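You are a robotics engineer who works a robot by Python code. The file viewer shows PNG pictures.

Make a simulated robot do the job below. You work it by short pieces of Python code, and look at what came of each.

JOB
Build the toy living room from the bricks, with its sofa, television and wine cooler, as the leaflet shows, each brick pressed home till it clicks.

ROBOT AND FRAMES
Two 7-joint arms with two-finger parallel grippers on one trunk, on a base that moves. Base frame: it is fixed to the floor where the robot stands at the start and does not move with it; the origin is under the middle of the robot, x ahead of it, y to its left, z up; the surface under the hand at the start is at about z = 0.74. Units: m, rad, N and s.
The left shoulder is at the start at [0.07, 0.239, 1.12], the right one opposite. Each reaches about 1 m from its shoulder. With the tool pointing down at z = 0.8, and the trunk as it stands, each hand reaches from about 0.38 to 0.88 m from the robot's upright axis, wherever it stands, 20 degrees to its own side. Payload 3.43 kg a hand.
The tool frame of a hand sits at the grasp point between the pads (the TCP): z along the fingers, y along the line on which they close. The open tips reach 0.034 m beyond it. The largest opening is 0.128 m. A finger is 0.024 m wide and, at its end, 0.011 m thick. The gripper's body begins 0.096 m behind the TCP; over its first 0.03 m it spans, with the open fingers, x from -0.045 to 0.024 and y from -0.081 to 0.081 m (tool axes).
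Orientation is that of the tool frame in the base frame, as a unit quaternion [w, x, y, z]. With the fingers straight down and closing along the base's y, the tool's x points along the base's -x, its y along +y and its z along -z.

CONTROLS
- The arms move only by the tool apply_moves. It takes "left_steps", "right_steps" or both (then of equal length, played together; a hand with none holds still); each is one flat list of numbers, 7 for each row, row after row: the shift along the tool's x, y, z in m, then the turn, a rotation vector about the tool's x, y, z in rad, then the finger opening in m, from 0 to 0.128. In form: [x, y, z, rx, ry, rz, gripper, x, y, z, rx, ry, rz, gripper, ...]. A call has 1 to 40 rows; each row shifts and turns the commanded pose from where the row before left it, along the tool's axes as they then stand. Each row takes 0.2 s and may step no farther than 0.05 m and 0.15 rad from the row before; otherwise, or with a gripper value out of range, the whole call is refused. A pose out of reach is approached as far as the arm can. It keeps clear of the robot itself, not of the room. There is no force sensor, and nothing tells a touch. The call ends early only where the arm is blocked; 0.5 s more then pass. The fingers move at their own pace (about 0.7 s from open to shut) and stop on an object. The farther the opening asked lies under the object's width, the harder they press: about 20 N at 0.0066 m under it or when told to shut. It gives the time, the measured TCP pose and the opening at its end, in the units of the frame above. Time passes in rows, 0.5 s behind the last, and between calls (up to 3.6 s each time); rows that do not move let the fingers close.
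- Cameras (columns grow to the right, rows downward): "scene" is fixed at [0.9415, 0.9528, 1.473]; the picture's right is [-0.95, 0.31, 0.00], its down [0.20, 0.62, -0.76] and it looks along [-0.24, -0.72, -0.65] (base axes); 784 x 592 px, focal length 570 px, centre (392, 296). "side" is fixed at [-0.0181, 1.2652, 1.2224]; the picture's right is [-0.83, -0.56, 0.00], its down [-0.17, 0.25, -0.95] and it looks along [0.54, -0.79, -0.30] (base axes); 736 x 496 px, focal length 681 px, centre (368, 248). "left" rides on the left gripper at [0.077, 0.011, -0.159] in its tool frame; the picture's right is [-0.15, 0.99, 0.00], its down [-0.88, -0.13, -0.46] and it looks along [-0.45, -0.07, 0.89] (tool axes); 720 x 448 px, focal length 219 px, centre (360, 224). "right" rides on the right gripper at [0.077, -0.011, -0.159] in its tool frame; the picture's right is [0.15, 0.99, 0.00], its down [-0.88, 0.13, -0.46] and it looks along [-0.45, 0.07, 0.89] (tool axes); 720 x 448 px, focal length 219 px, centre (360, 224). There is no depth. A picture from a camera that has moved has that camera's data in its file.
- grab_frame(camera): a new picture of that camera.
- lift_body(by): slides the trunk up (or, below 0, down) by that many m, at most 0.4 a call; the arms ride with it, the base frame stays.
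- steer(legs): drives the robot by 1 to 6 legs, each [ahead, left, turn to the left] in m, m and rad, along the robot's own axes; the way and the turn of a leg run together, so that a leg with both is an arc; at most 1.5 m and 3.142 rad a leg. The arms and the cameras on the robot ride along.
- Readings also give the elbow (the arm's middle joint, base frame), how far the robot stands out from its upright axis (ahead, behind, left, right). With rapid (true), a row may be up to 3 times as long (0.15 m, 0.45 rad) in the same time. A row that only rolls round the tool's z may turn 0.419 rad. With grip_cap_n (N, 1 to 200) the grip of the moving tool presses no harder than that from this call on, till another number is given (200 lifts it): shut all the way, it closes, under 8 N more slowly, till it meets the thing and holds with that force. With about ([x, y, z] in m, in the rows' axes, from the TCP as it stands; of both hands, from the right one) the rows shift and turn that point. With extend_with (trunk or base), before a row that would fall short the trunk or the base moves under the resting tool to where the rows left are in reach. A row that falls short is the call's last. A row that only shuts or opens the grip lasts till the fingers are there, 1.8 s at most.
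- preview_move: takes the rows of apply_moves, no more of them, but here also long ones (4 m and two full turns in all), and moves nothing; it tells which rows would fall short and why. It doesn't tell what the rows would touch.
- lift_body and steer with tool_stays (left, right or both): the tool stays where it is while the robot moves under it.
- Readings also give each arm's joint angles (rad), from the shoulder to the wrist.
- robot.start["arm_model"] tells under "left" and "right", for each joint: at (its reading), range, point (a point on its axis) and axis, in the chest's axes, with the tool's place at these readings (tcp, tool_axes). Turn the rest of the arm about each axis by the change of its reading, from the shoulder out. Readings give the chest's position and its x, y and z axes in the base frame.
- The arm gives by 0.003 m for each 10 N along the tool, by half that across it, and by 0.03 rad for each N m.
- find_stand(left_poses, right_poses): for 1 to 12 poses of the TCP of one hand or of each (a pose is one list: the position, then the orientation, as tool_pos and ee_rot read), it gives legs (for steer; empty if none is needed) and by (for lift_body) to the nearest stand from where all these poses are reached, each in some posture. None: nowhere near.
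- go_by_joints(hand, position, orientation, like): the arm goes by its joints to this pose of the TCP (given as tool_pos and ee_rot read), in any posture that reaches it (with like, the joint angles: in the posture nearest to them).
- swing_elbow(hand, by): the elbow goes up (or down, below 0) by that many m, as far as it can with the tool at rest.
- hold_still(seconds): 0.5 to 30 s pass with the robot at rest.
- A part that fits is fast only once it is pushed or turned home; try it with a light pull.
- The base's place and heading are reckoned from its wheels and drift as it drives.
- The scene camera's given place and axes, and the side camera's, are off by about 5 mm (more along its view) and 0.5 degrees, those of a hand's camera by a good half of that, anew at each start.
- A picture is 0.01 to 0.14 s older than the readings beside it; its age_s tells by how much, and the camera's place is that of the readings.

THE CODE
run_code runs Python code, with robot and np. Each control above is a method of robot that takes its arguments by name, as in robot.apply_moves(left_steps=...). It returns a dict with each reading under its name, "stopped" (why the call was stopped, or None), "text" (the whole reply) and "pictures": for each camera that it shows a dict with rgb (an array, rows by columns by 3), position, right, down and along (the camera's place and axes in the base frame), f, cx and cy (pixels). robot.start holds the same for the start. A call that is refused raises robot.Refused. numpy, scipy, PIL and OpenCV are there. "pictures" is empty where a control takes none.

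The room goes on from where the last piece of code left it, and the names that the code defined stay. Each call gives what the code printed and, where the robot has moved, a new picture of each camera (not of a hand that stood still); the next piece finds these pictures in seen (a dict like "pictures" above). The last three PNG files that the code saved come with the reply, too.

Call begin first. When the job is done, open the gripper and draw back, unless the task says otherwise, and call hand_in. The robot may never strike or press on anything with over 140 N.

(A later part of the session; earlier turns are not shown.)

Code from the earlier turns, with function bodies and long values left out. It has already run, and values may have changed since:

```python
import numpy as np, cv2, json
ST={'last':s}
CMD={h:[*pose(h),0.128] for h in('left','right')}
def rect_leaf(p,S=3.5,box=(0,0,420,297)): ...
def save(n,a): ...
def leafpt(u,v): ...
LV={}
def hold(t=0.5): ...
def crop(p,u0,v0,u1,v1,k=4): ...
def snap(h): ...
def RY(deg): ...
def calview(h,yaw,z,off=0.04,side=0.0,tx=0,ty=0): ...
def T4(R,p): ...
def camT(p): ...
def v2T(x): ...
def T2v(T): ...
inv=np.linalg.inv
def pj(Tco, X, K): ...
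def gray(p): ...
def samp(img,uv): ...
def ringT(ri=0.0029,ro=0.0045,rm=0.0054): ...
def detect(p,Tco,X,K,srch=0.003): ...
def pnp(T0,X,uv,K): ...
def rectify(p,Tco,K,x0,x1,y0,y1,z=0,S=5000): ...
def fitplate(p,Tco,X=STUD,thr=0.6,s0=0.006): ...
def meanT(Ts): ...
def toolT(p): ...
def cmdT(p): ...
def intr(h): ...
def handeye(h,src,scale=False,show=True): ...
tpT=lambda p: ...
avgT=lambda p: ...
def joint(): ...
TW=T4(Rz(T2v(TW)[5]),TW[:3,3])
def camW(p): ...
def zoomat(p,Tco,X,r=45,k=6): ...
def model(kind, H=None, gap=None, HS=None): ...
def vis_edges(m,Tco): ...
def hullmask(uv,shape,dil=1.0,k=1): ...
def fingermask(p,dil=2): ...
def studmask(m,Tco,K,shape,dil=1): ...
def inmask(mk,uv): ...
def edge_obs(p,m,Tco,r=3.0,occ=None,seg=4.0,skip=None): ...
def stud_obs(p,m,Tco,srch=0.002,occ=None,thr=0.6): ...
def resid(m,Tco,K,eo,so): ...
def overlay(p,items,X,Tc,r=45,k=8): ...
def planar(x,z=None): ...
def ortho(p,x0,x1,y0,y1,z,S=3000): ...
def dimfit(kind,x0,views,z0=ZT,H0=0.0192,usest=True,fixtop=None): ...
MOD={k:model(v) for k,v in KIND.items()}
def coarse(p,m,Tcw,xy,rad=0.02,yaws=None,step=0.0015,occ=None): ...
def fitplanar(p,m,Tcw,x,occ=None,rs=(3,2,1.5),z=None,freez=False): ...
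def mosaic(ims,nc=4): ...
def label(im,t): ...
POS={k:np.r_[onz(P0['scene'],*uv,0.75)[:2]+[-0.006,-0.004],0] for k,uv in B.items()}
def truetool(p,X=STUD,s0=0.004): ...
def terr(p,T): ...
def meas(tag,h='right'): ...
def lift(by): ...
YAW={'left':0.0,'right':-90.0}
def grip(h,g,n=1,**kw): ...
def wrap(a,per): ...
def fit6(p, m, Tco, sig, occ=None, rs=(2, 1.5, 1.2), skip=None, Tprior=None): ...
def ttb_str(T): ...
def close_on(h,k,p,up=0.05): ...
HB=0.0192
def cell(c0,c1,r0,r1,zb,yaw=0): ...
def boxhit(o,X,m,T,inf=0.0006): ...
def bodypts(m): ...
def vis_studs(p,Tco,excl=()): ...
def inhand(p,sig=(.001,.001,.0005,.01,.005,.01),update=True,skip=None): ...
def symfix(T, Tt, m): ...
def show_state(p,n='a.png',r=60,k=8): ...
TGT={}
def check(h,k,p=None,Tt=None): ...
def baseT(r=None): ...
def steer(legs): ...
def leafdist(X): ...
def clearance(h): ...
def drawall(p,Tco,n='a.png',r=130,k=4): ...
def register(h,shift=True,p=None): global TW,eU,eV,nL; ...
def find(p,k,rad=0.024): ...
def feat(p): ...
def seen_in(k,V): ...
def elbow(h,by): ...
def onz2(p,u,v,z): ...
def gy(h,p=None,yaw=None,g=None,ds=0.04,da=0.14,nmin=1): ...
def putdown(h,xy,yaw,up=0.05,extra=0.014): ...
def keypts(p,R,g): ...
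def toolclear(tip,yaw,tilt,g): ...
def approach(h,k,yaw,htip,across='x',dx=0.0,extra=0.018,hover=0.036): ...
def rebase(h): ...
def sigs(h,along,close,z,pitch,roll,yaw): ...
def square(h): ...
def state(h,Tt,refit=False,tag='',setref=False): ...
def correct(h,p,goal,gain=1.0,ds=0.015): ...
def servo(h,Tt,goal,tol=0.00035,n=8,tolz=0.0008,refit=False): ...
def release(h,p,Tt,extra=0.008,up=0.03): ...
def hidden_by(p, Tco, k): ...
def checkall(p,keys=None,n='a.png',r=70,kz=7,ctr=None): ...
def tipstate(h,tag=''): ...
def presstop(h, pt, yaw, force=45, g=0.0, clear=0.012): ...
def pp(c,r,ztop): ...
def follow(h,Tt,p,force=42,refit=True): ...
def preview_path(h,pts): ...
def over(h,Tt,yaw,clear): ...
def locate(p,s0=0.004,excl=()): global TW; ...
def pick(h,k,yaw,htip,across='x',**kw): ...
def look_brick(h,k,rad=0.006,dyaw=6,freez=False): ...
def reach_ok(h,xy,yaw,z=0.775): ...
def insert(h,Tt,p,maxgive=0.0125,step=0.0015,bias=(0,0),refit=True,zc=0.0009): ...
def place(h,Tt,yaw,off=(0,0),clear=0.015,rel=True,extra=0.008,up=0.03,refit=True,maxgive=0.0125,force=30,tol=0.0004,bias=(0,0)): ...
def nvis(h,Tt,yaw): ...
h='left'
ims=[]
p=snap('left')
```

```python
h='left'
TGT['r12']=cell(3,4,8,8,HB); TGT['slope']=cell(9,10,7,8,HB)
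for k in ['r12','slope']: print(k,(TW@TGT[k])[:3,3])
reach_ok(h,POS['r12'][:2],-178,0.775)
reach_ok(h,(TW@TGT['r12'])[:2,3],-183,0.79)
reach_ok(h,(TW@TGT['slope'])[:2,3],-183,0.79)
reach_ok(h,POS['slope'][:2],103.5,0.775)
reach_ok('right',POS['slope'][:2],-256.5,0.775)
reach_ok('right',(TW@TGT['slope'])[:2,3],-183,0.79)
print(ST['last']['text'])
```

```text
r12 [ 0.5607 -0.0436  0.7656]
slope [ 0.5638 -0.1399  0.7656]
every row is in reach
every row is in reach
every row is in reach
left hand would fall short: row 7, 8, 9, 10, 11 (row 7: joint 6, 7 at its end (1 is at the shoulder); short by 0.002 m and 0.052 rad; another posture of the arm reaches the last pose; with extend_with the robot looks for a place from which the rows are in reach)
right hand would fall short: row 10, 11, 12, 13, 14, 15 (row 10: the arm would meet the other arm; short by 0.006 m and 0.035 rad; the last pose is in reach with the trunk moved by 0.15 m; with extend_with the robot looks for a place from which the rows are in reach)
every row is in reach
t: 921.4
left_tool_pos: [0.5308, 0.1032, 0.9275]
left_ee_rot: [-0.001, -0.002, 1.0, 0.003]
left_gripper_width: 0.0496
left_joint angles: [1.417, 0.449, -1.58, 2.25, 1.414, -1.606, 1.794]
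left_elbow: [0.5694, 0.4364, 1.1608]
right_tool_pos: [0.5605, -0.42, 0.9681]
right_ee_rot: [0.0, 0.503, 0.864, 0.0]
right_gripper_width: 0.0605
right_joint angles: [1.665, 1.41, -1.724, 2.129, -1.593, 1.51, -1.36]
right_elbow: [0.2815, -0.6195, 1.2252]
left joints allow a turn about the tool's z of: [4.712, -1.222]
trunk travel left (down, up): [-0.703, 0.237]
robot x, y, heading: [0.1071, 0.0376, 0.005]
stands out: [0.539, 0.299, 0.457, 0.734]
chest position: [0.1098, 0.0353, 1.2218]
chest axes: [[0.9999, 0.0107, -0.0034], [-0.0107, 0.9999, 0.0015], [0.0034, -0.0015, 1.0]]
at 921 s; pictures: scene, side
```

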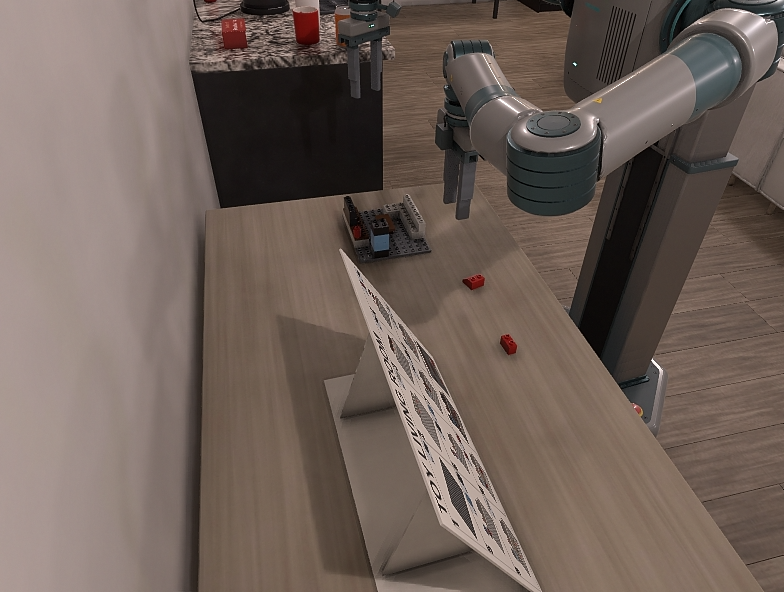

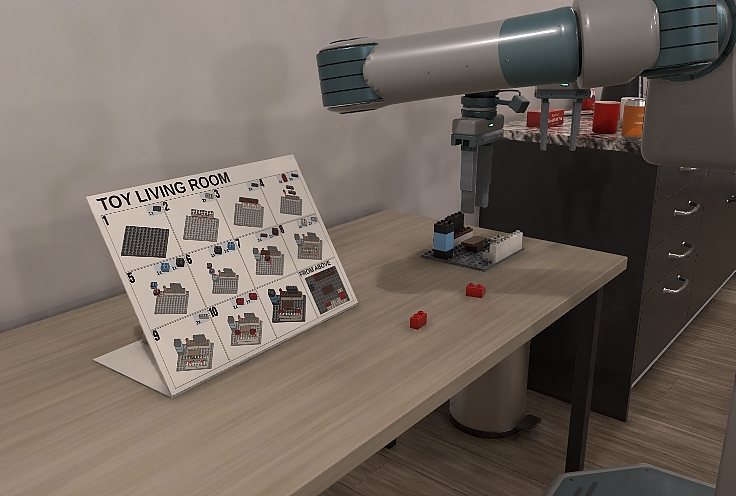

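```python
h='left'
gy(h,[0.50,0.25,0.92],yaw=-178,g=0.05); clearance(h)
gy(h,[0.505,0.335,0.86]); clearance(h); hold(0.5)
p=look_brick(h,'r12',0.010); print(POS['r12'],p['inf']); save('a.png',p['ov'])
```

```text
left elbow [0.4728 0.5863 1.2104] clear {'upper': 0.33, 'fore': 0.288, 'hand': 0.221, 'pts': 0.194}
left elbow [0.3945 0.645  1.1904] clear {'upper': 0.388, 'fore': 0.247, 'hand': 0.178, 'pts': 0.154}
[0.5138 0.3344 0.0225] {'ne': 25, 'ns': 2, 'med': 0.07, 'zfix': None}
at 928 s; pictures: scene, left, side, a.png
```

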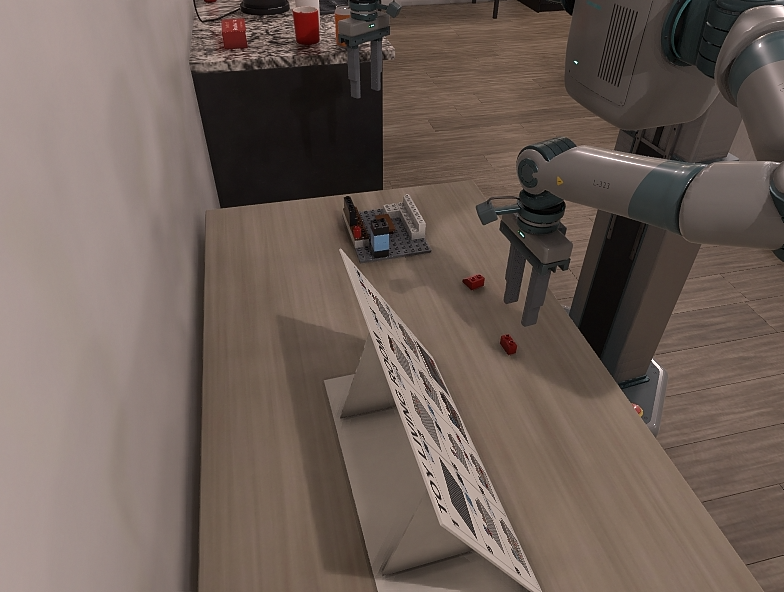

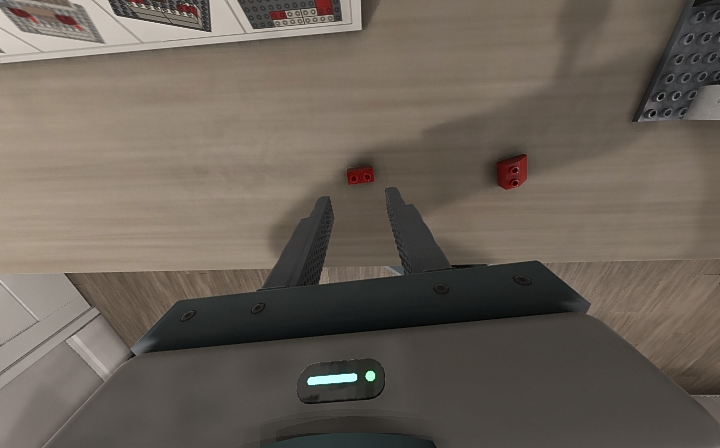

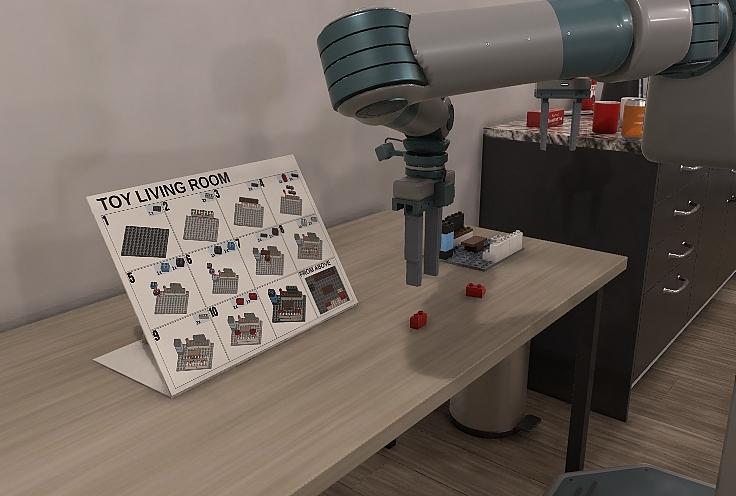

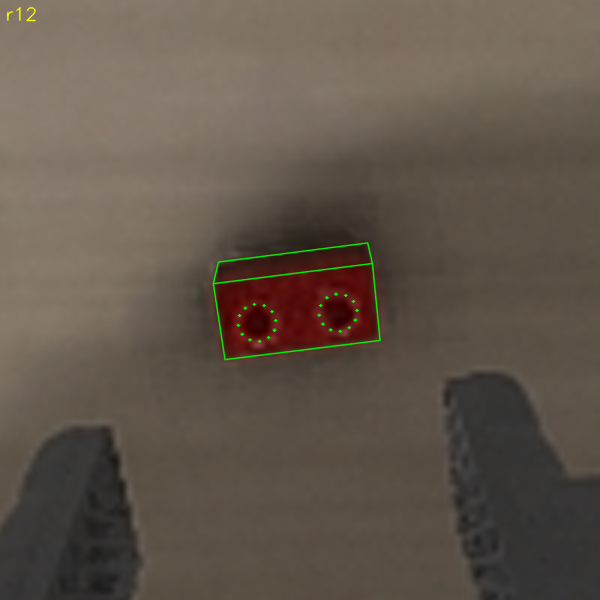

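```python
p=pick('left','r12',-178.7,0.008,across='y',dx=-0.006,extra=0.016,up=0.05,travel=0.0)
```

```text
r12 it 0 d [-0.3 -0.6 -0.6] dyaw 0.44 {'ne': 24, 'ns': 2, 'med': 0.06, 'zfix': None}
r12 it 1 d [ -0.1  -0.7 -26. ] dyaw 0.14 {'ne': 24, 'ns': 2, 'med': 0.06, 'zfix': None}
r12 it 2 d [-1. -1. -3.] dyaw -0.49 {'ne': 19, 'ns': 2, 'med': 0.04, 'zfix': None}
r12 it 3 d [-0.7 -0.4 -0.7] dyaw 0.21 {'ne': 23, 'ns': 2, 'med': 0.08, 'zfix': None}
r12 it 4 d [0.1 0.6 1.8] dyaw 0.12 {'ne': 21, 'ns': 2, 'med': 0.13, 'zfix': None}
r12 it 5 d [ 0.9 -0.3  0.2] dyaw 0.09 {'ne': 24, 'ns': 2, 'med': 0.07, 'zfix': None}
before pos [-5.09  0.38 41.85] yaw -0.09 tilt(x,y) [-0.13 -0.25]
grip 0.0308
{'ne': 21, 'ns': 2, 'med': 0.08, 'dx': array([-0.12, -0.05, -0.05,  0.01,  0.04, -0.  ]), 'sd': array([0.15, 0.12, 0.29, 0.11, 0.21, 0.11])} pos [-5.21 -0.2  41.9 ] yaw 0.00 tilt(x,y) [-0.09  0.01]
at 937 s; pictures: scene, left, side, a.png
```

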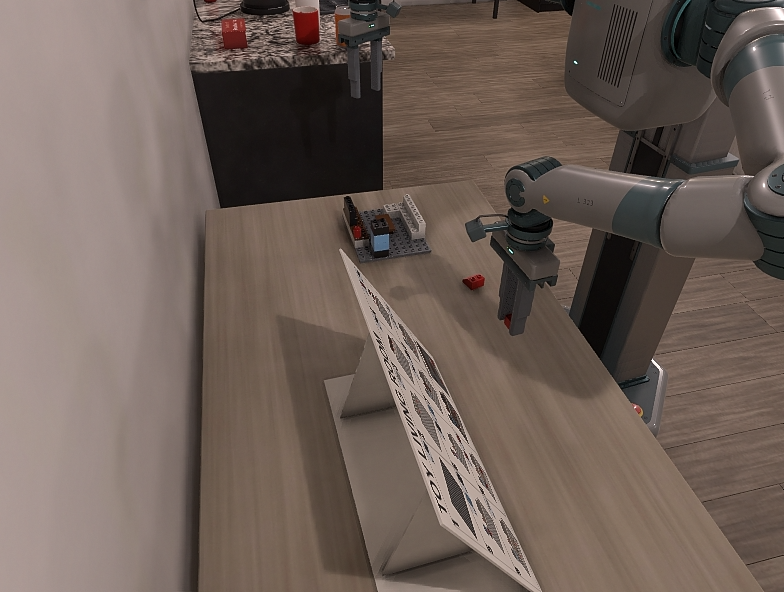

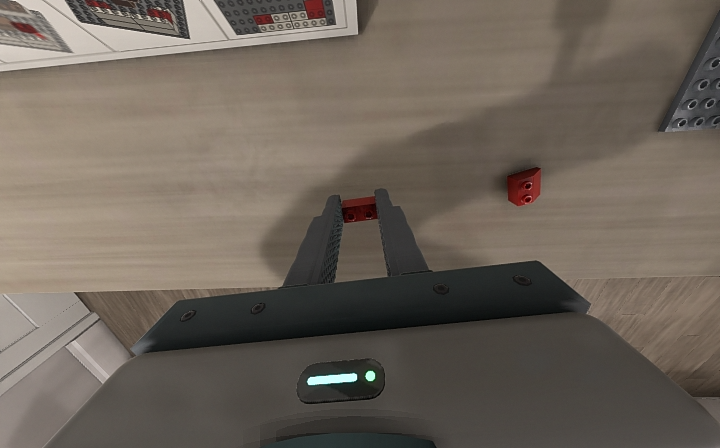

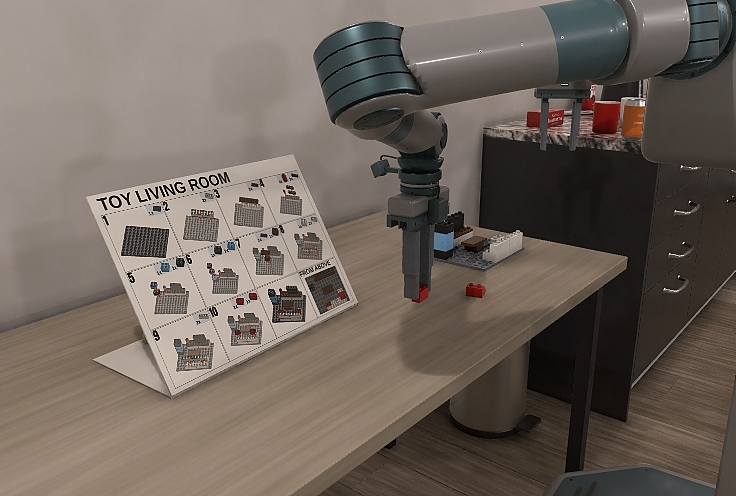

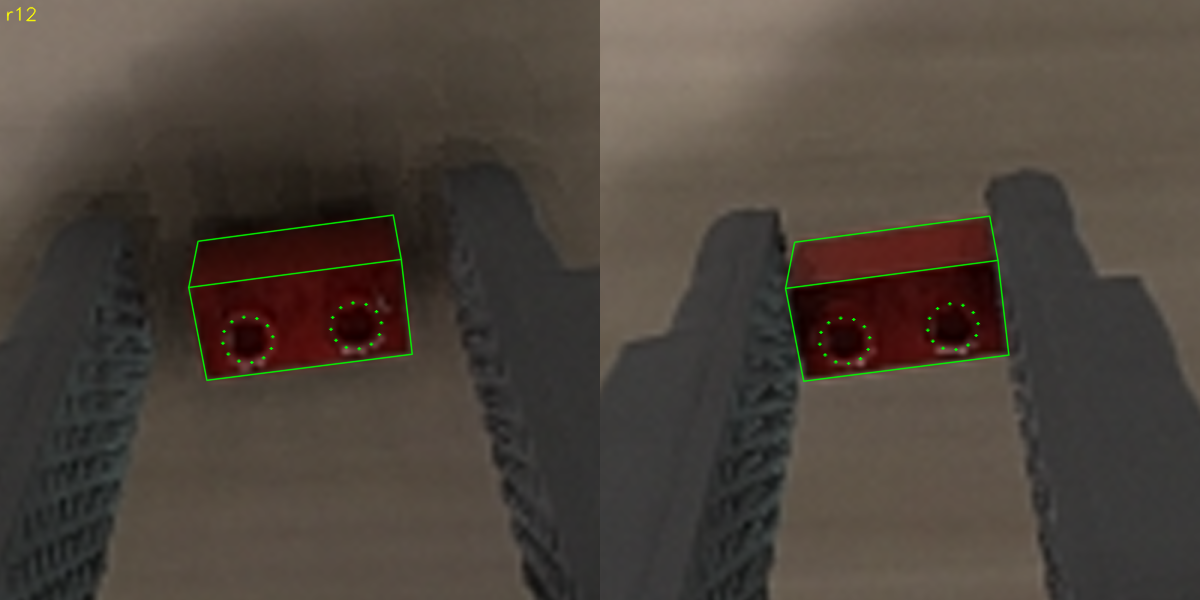

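```python
h='left'; Tt=TGT['r12']
over(h,T4(np.eye(3),[0.002,0,0])@Tt,-180,0.03); clearance(h)
p=servo(h,Tt,np.r_[0.002,0,0.03],tol=0.0006,n=4,tolz=0.002); show_state(p,'a.png',60,6)
```

```text
high err [ 2.15  2.36 85.39] rot [0.2 0.1 0.2] n 77 give -2.1 plate [ 1.  -0.6]
left elbow [0.5966 0.2869 1.1492] clear {'upper': 0.188, 'fore': 0.198, 'hand': 0.341, 'pts': 0.313}
servo err [ 1.86  0.53 34.17] rot [0.2 0.2 0.2] n 73 give -2.0 plate [0.2 0.3]
servo err [ 1.8   0.1  29.34] rot [0.2 0.3 0.2] n 73 give -2.6 plate [ 0.1 -0.4]
at 945 s; pictures: scene, left, side, a.png
```

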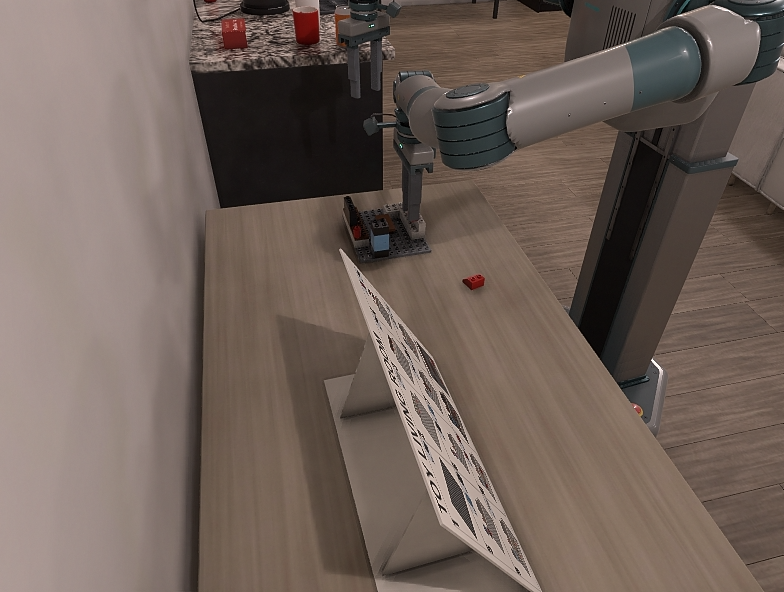

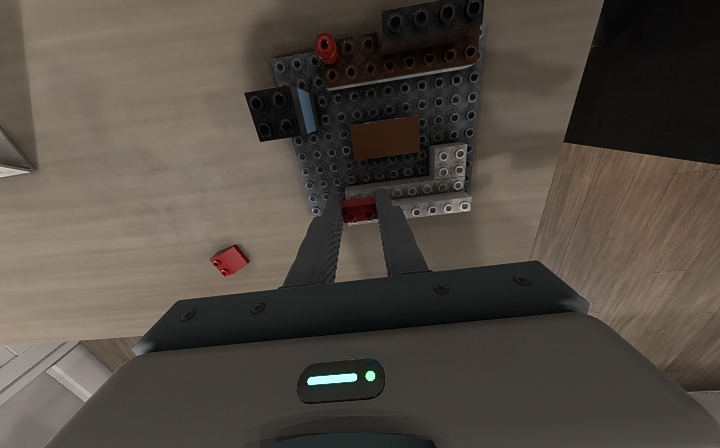

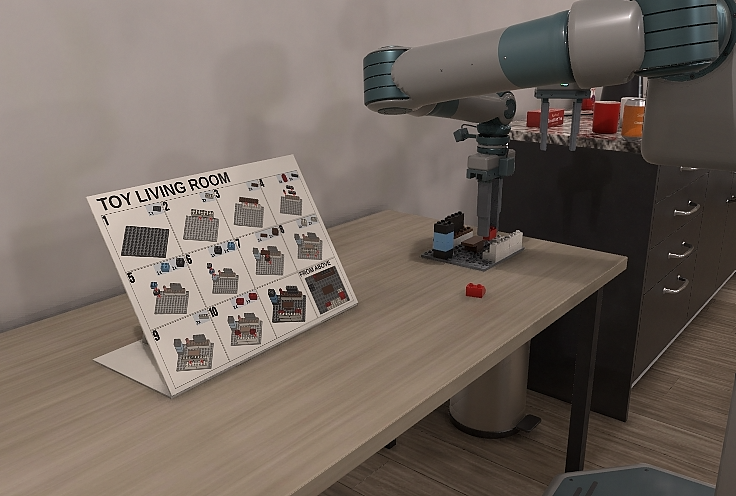

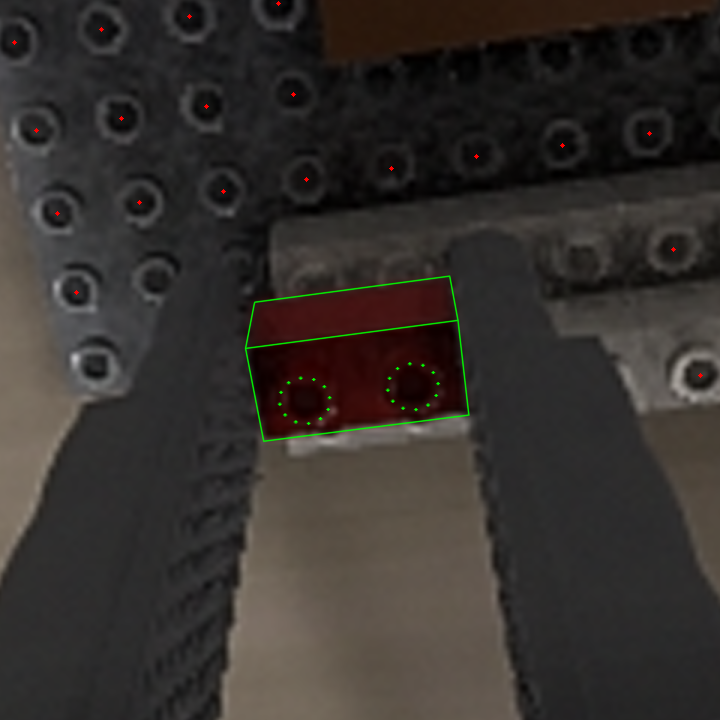

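```python
off=np.array([0.002,0])
correct(h,p,np.r_[off,0.010],0.5,ds=0.006)
p=servo(h,Tt,np.r_[off*0.08,0.0062],tol=0.0004)
p,ok=insert(h,Tt,p,bias=off*0.05,refit=True,maxgive=0.010)
print(ok)
if ok: p=follow(h,Tt,p,24,True)
show_state(p,'a.png',60,6)
```

```text
servo err [ 2.18 -0.5  11.27] rot [0.2 0.2 0.2] n 69 give -1.3 plate [ 0.  -0.8]
servo err [ 0.06 -0.47  6.67] rot [0.2 0.2 0.2] n 71 give -0.9 plate [-0.1  0.6]
servo err [0.03 0.38 5.72] rot [0.2 0.2 0.2] n 71 give -1.4 plate [0.5 0.3]
ref err [0.03 0.38 5.71] rot [0.2 0.2 0.2] n 71 give -1.4 plate [0.4 0.3] slip [0. 0. 0.] [ 0. -0. -0.]
down err [0.31 0.04 4.61] rot [0.3 0.2 0.1] n 72 give -1.0 plate [ 0.2 -0.2] slip [ 0.1  0.  -0.2] [-0.  -0.2  0. ]
down err [0.3  0.06 4.1 ] rot [0.3 0.2 0.1] n 72 give 0.0 plate [ 0.  -0.2] slip [ 0.1  0.  -0.1] [-0.  -0.2  0. ]
down err [0.29 0.07 2.92] rot [0.2 0.1 0. ] n 71 give 0.4 plate [ 0.3 -0.5] slip [ 0.1  0.  -0.3] [-0.  -0.3 -0. ]
down err [0.31 0.09 1.9 ] rot [0.1 0.2 0. ] n 71 give 0.8 plate [-0.5 -1.2] slip [0.  0.  0.2] [-0.   0.1 -0. ]
down err [0.31 0.08 0.9 ] rot [0.2 0.2 0. ] n 72 give 1.8 plate [-0.2  0.2] slip [ 0.1 -0.   1. ] [0.  0.3 0. ]
CLICK
True
home err [0.31 0.07 0.88] rot [0.2 0.2 0. ] n 72 give 3.8 plate [-0.1  0.2] slip [0.1 0.  0.9] [0.  0.3 0. ]
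home err [0.31 0.07 0.87] rot [0.2 0.2 0. ] n 72 give 5.8 plate [-0.1  0.2] slip [0.1 0.  1. ] [-0.   0.3  0. ]
at 951 s; pictures: scene, left, side, a.png
```

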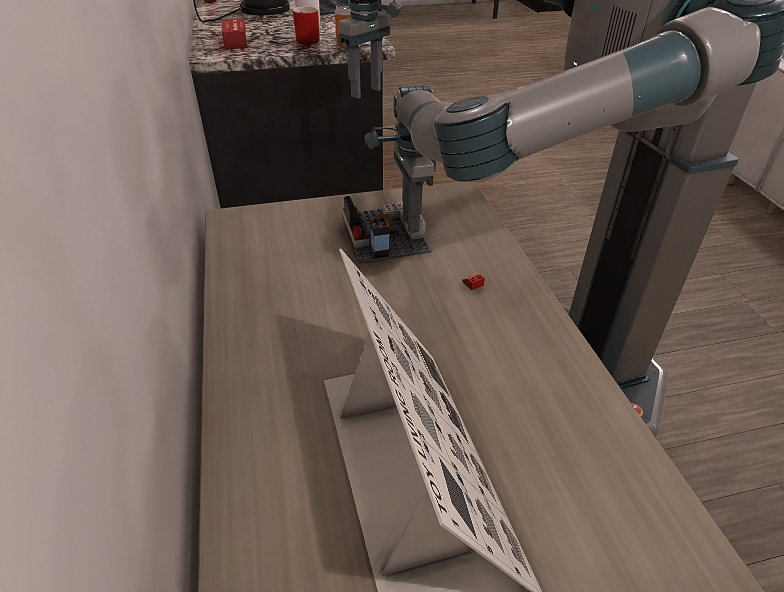

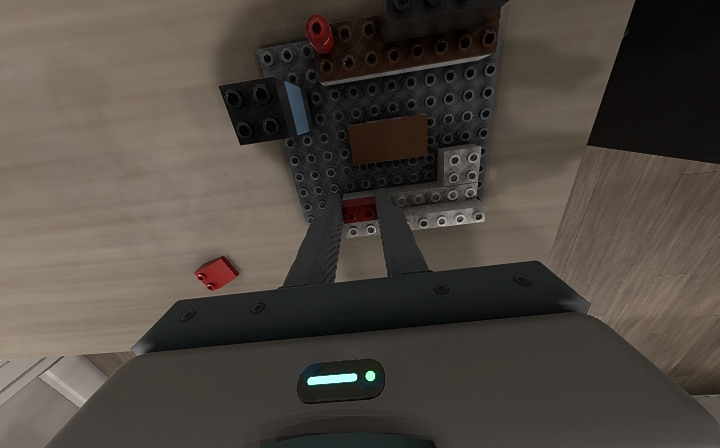

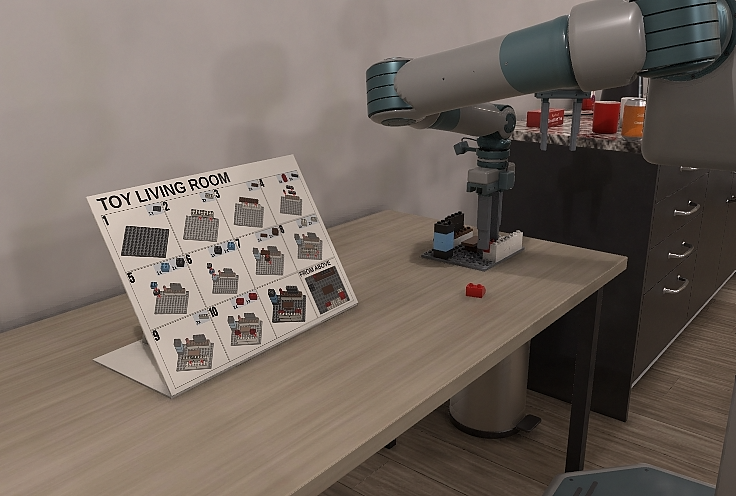

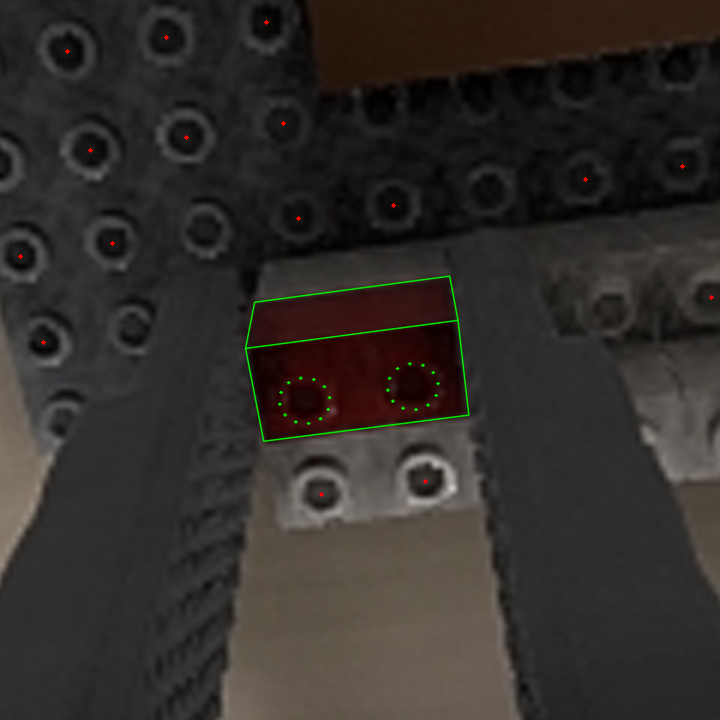

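```python
q=release(h,p,Tt,0.008,0.03); save('b.png',q['ov'])
grip(h,0.0); hold(0.5)
presstop(h,pp(3.5,7.7,2*HB),-180,force=45)
p=snap(h); checkall(p,['r12','w14b','w14a','w24d'],r=50)
```

```text
unloaded err [0.31 0.07 0.88] rot [0.2 0.2 0. ] n 72 give -0.3 plate [-0.1  0.2] slip [0.1 0.  1. ] [-0.   0.2  0. ]
check r12 {'ne': 26, 'ns': 2, 'med': 0.1, 'dx': array([ 0.03,  0.03,  0.61,  0.01, -0.08,  0.01]), 'sd': array([0.27, 0.2 , 0.87, 0.48, 0.46, 0.17])}
xy [ 1.  -0.3] 1N 1.80 | 2N 0.21 | 9N 0.22 | 15N 0.13 | 22N 0.09 | 28N 0.04 | 35N -0.02 | 41N -0.07 | 48N -0.08
eased 7N 0.09
r12    dz 0.00 tilt [0. 0.]  ne 1 ns 0
w14b   dz -0.17 tilt [ 0.2 -0. ]  ne 14 ns 1
w14a   dz 0.11 tilt [-0.2 -0.1]  ne 28 ns 4
w24d   dz -0.38 tilt [ 0.1 -0.2]  ne 18 ns 1
at 964 s; pictures: scene, left, side, b.png, a.png
```

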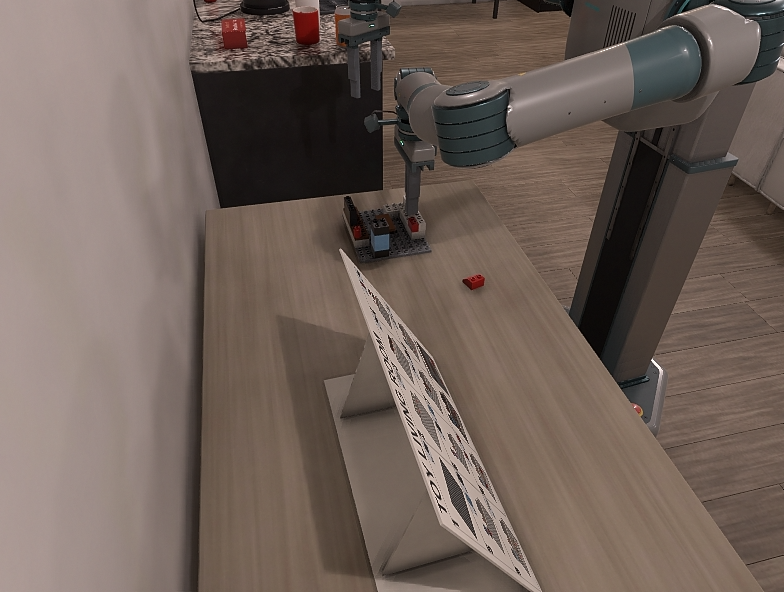

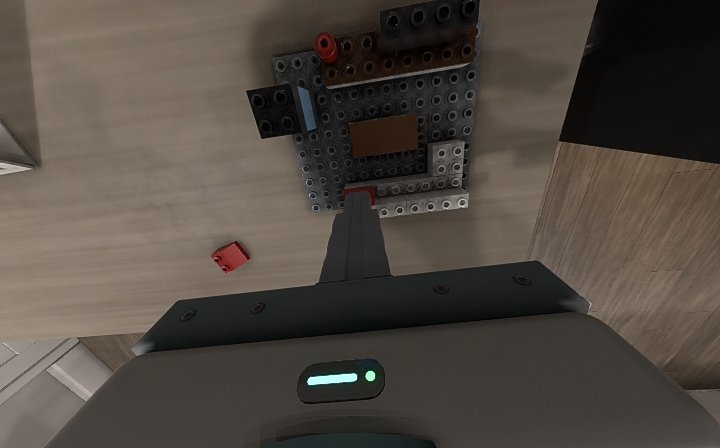

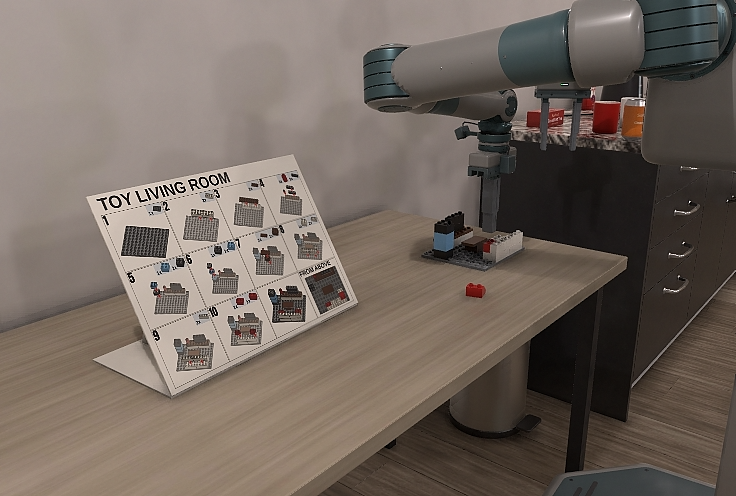

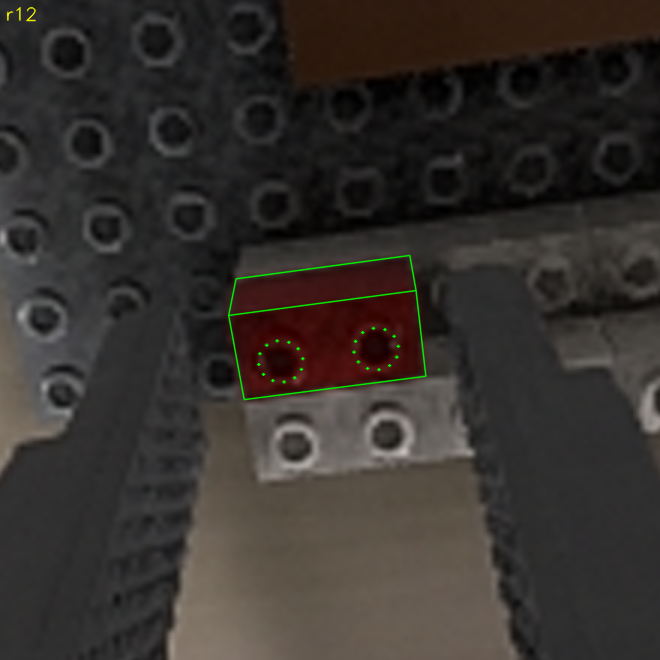

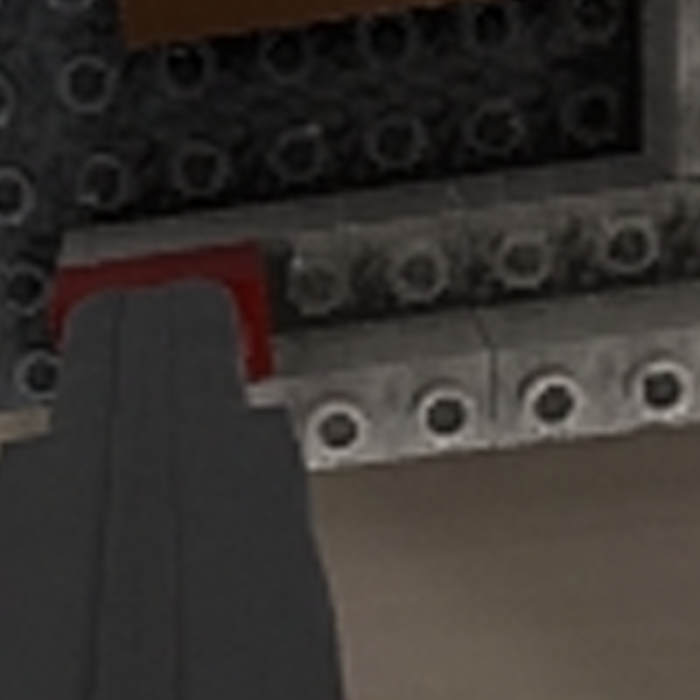

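```python
h='left'
gy(h,np.r_[CMD[h][0][:2],0.93],g=0.05)
gy(h,[0.50,0.25,0.98],yaw=-90); gy(h,[0.52,0.52,1.06],yaw=0); clearance(h)
h='right'
ok=reach_ok(h,POS['slope'][:2],-256.5,0.775); print(ok)
```

```text
left elbow [0.2368 0.7015 1.2363] clear {'upper': 0.549, 'fore': 0.354, 'hand': 0.272, 'pts': 0.248}
right hand would fall short: row 14, 15 (row 14: the arm would meet the robot's body; short by 0.09 m and 0.0 rad; another posture of the arm reaches the last pose; with extend_with the robot looks for a place from which the rows are in reach)
False
at 972 s; pictures: scene, left, side
```

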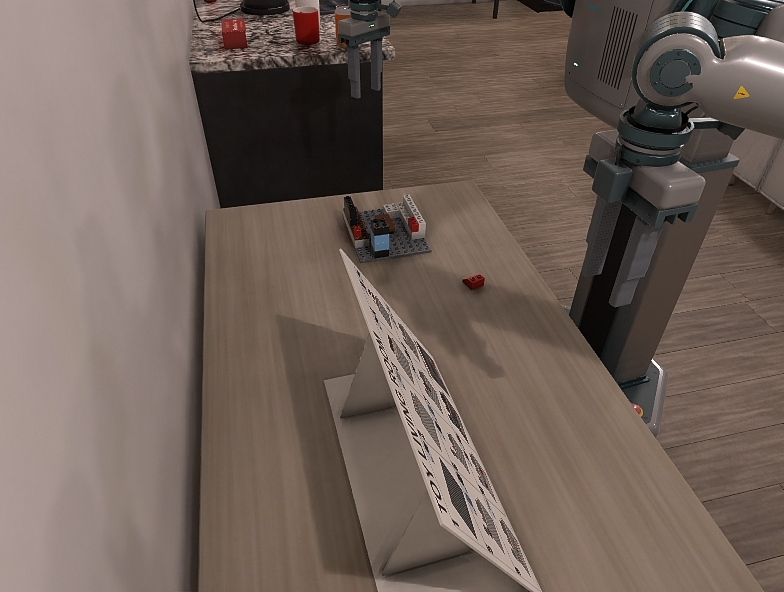

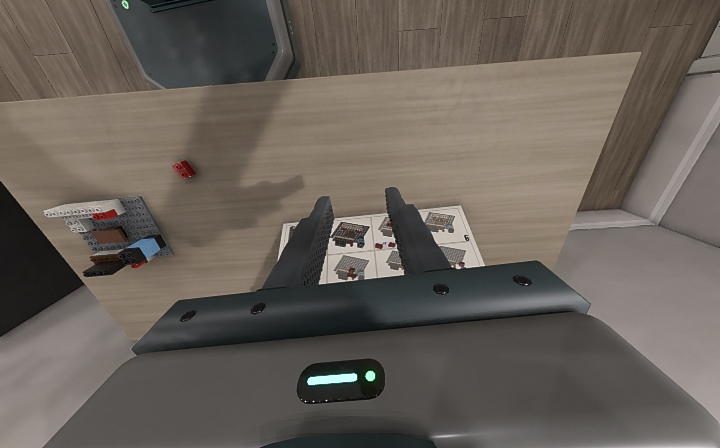

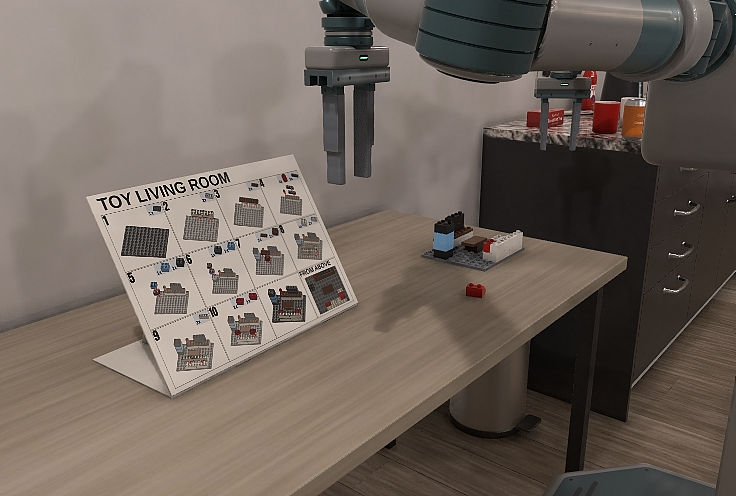

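```python
h='left'
reach_ok(h,POS['slope'][:2],-76.5,0.775)
gy(h,[0.50,0.25,0.95],yaw=-76.5,g=0.05); gy(h,[0.497,0.147,0.86]); hold(0.5)
p=look_brick(h,'slope',0.010); print(POS['slope'],np.degrees(POS['slope'][2]),p['inf']); save('a.png',p['ov'])
```

```text
every row is in reach
[0.4977 0.1475 4.9254] 282.2048200389484 {'ne': 34, 'ns': 2, 'med': 0.08, 'zfix': None}
at 977 s; pictures: scene, left, side, a.png
```

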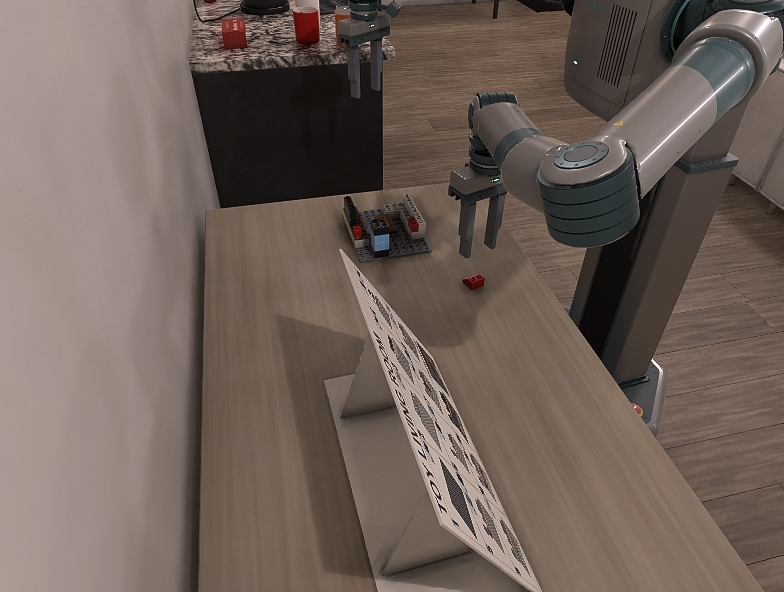

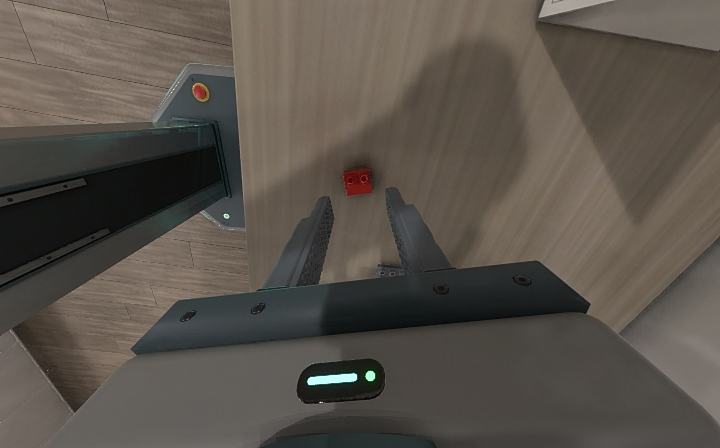

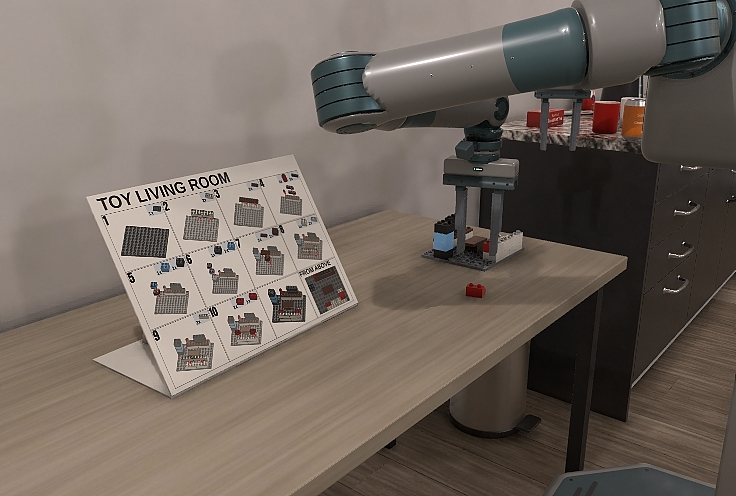

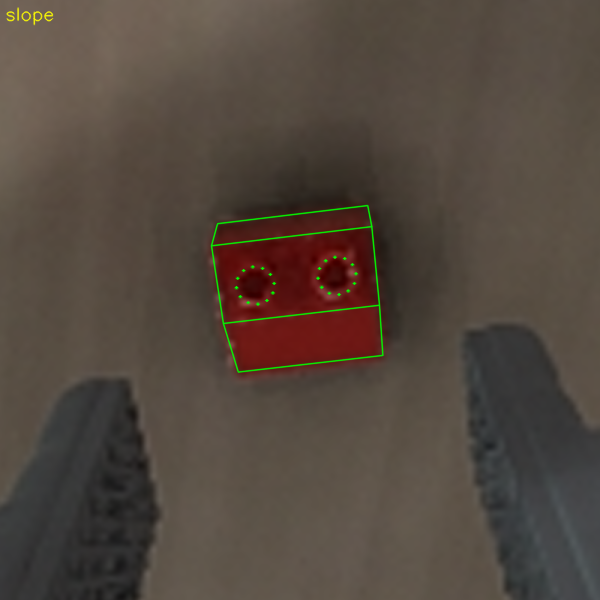

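```python
h='left'
p=pick(h,'slope',-77.8,0.007,across='y',dx=-0.002,extra=0.016,up=0.03,travel=0.0)
putdown(h,[0.52,0.15],0.0,up=0.06)
```

```text
slope it 0 d [-0.5 -3.3  0.7] dyaw 0.32 {'ne': 36, 'ns': 2, 'med': 0.08, 'zfix': None}
slope it 1 d [  0.4   0.3 -27.1] dyaw 0.55 {'ne': 39, 'ns': 2, 'med': 0.1, 'zfix': None}
slope it 2 d [-1.8 -0.  -1.4] dyaw 0.25 {'ne': 43, 'ns': 2, 'med': 0.12, 'zfix': None}
slope it 3 d [-0.3  0.1 -0.1] dyaw 0.46 {'ne': 42, 'ns': 2, 'med': 0.09, 'zfix': None}
before pos [-1.88 -0.29 41.1 ] yaw 179.54 tilt(x,y) [ 0.4  -0.01]
grip 0.0308
{'ne': 31, 'ns': 2, 'med': 0.11, 'dx': array([-0.  ,  0.03, -0.02, -0.  , -0.06, -0.01]), 'sd': array([0.15, 0.13, 0.29, 0.11, 0.21, 0.11])} pos [-1.88 -0.22 41.11] yaw -179.99 tilt(x,y) [0.47 0.  ]
bottom [0.5215 0.1537 0.7406]
slope [0.5202 0.1531] 0.031974660683644476 {'ne': 35, 'ns': 2, 'med': 0.06, 'zfix': np.float64(-0.11)}
at 990 s; pictures: scene, left, side, a.png, b.png
```

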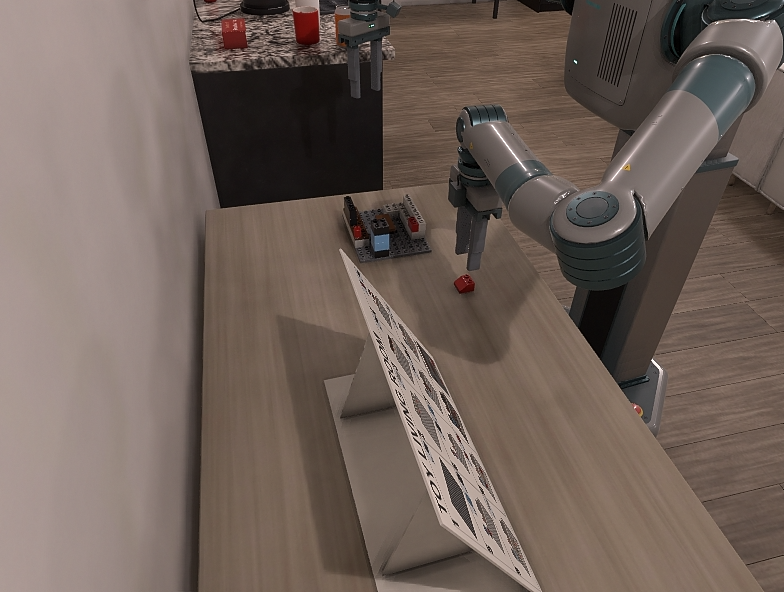

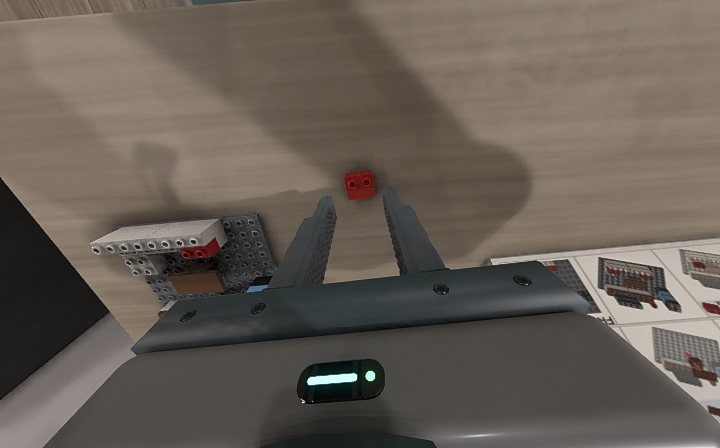

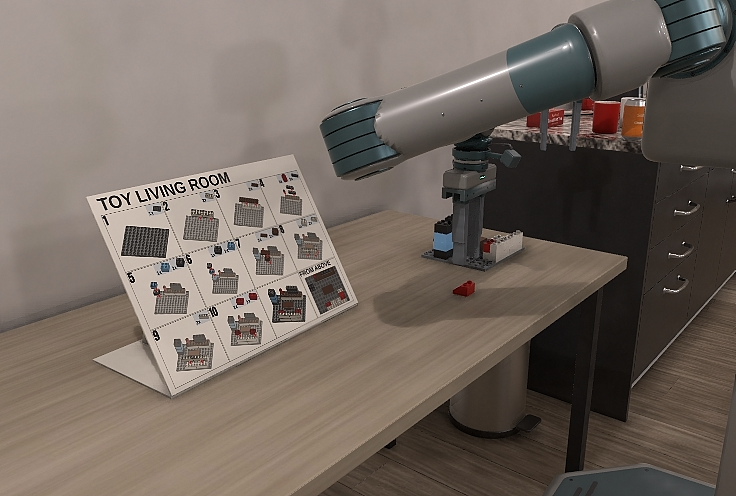

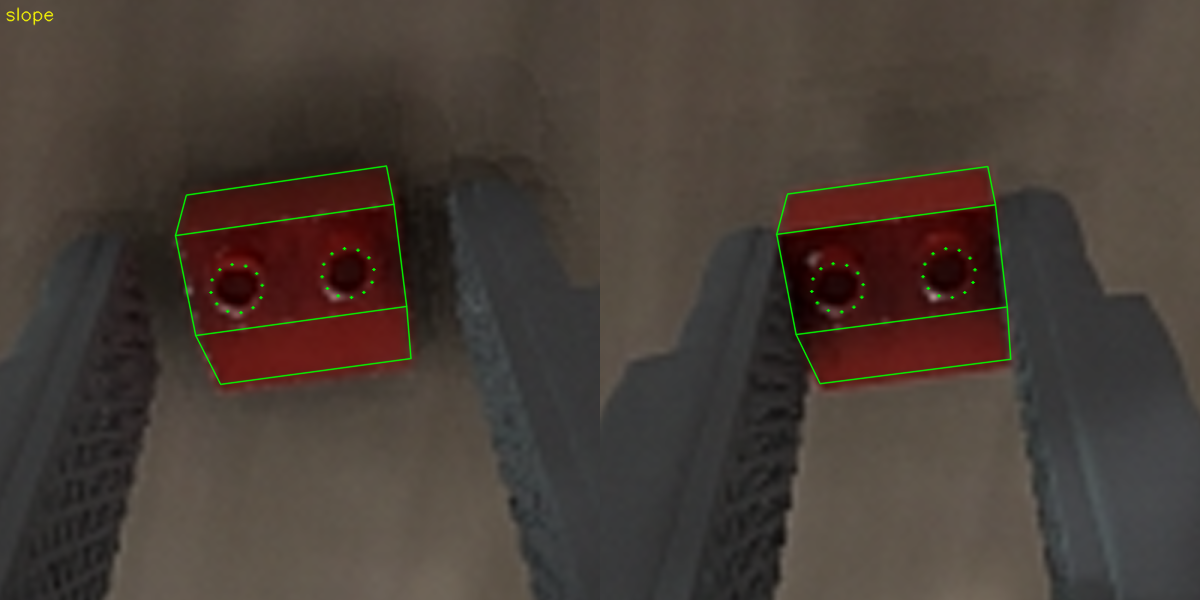

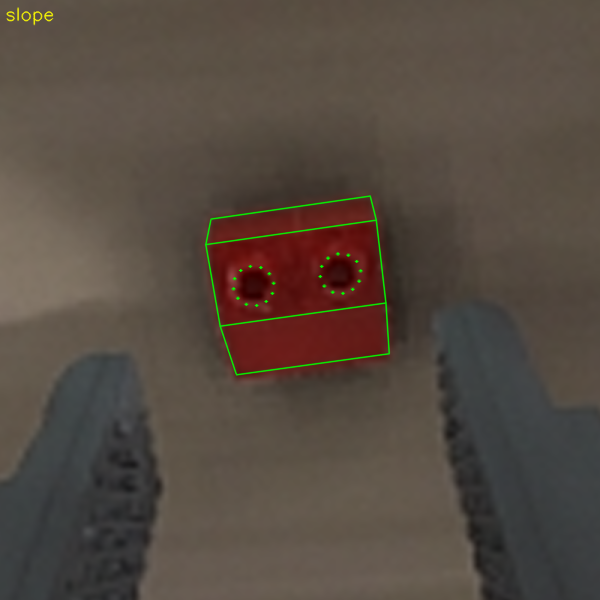

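```python
h='left'
gy(h,np.r_[CMD[h][0][:2],0.86]); gy(h,[0.519,0.153,0.86],yaw=-180,g=0.048); clearance(h)
gy(h,[0.519,0.153,0.81],ds=0.02); hold(0.5)
p=look_brick(h,'slope',0.008); print(POS['slope'],p['inf'])
Tcb=inv(camW(p))@p['Tb']
save('a.png',np.hstack([overlay(p,[(MOD['slope'],Tcb,(0,255,0))],[0,0,0.01],Tcb,30,11),zoomat(p,Tcb,[0,0,0.01],30,11)[0]]))
```

```text
left elbow [0.5551 0.4801 1.194 ] clear {'upper': 0.25, 'fore': 0.244, 'hand': 0.218, 'pts': 0.191}
[0.5217 0.1533 0.002 ] {'ne': 40, 'ns': 2, 'med': 0.11, 'zfix': np.float64(0.97)}
at 998 s; pictures: scene, left, side, a.png
```

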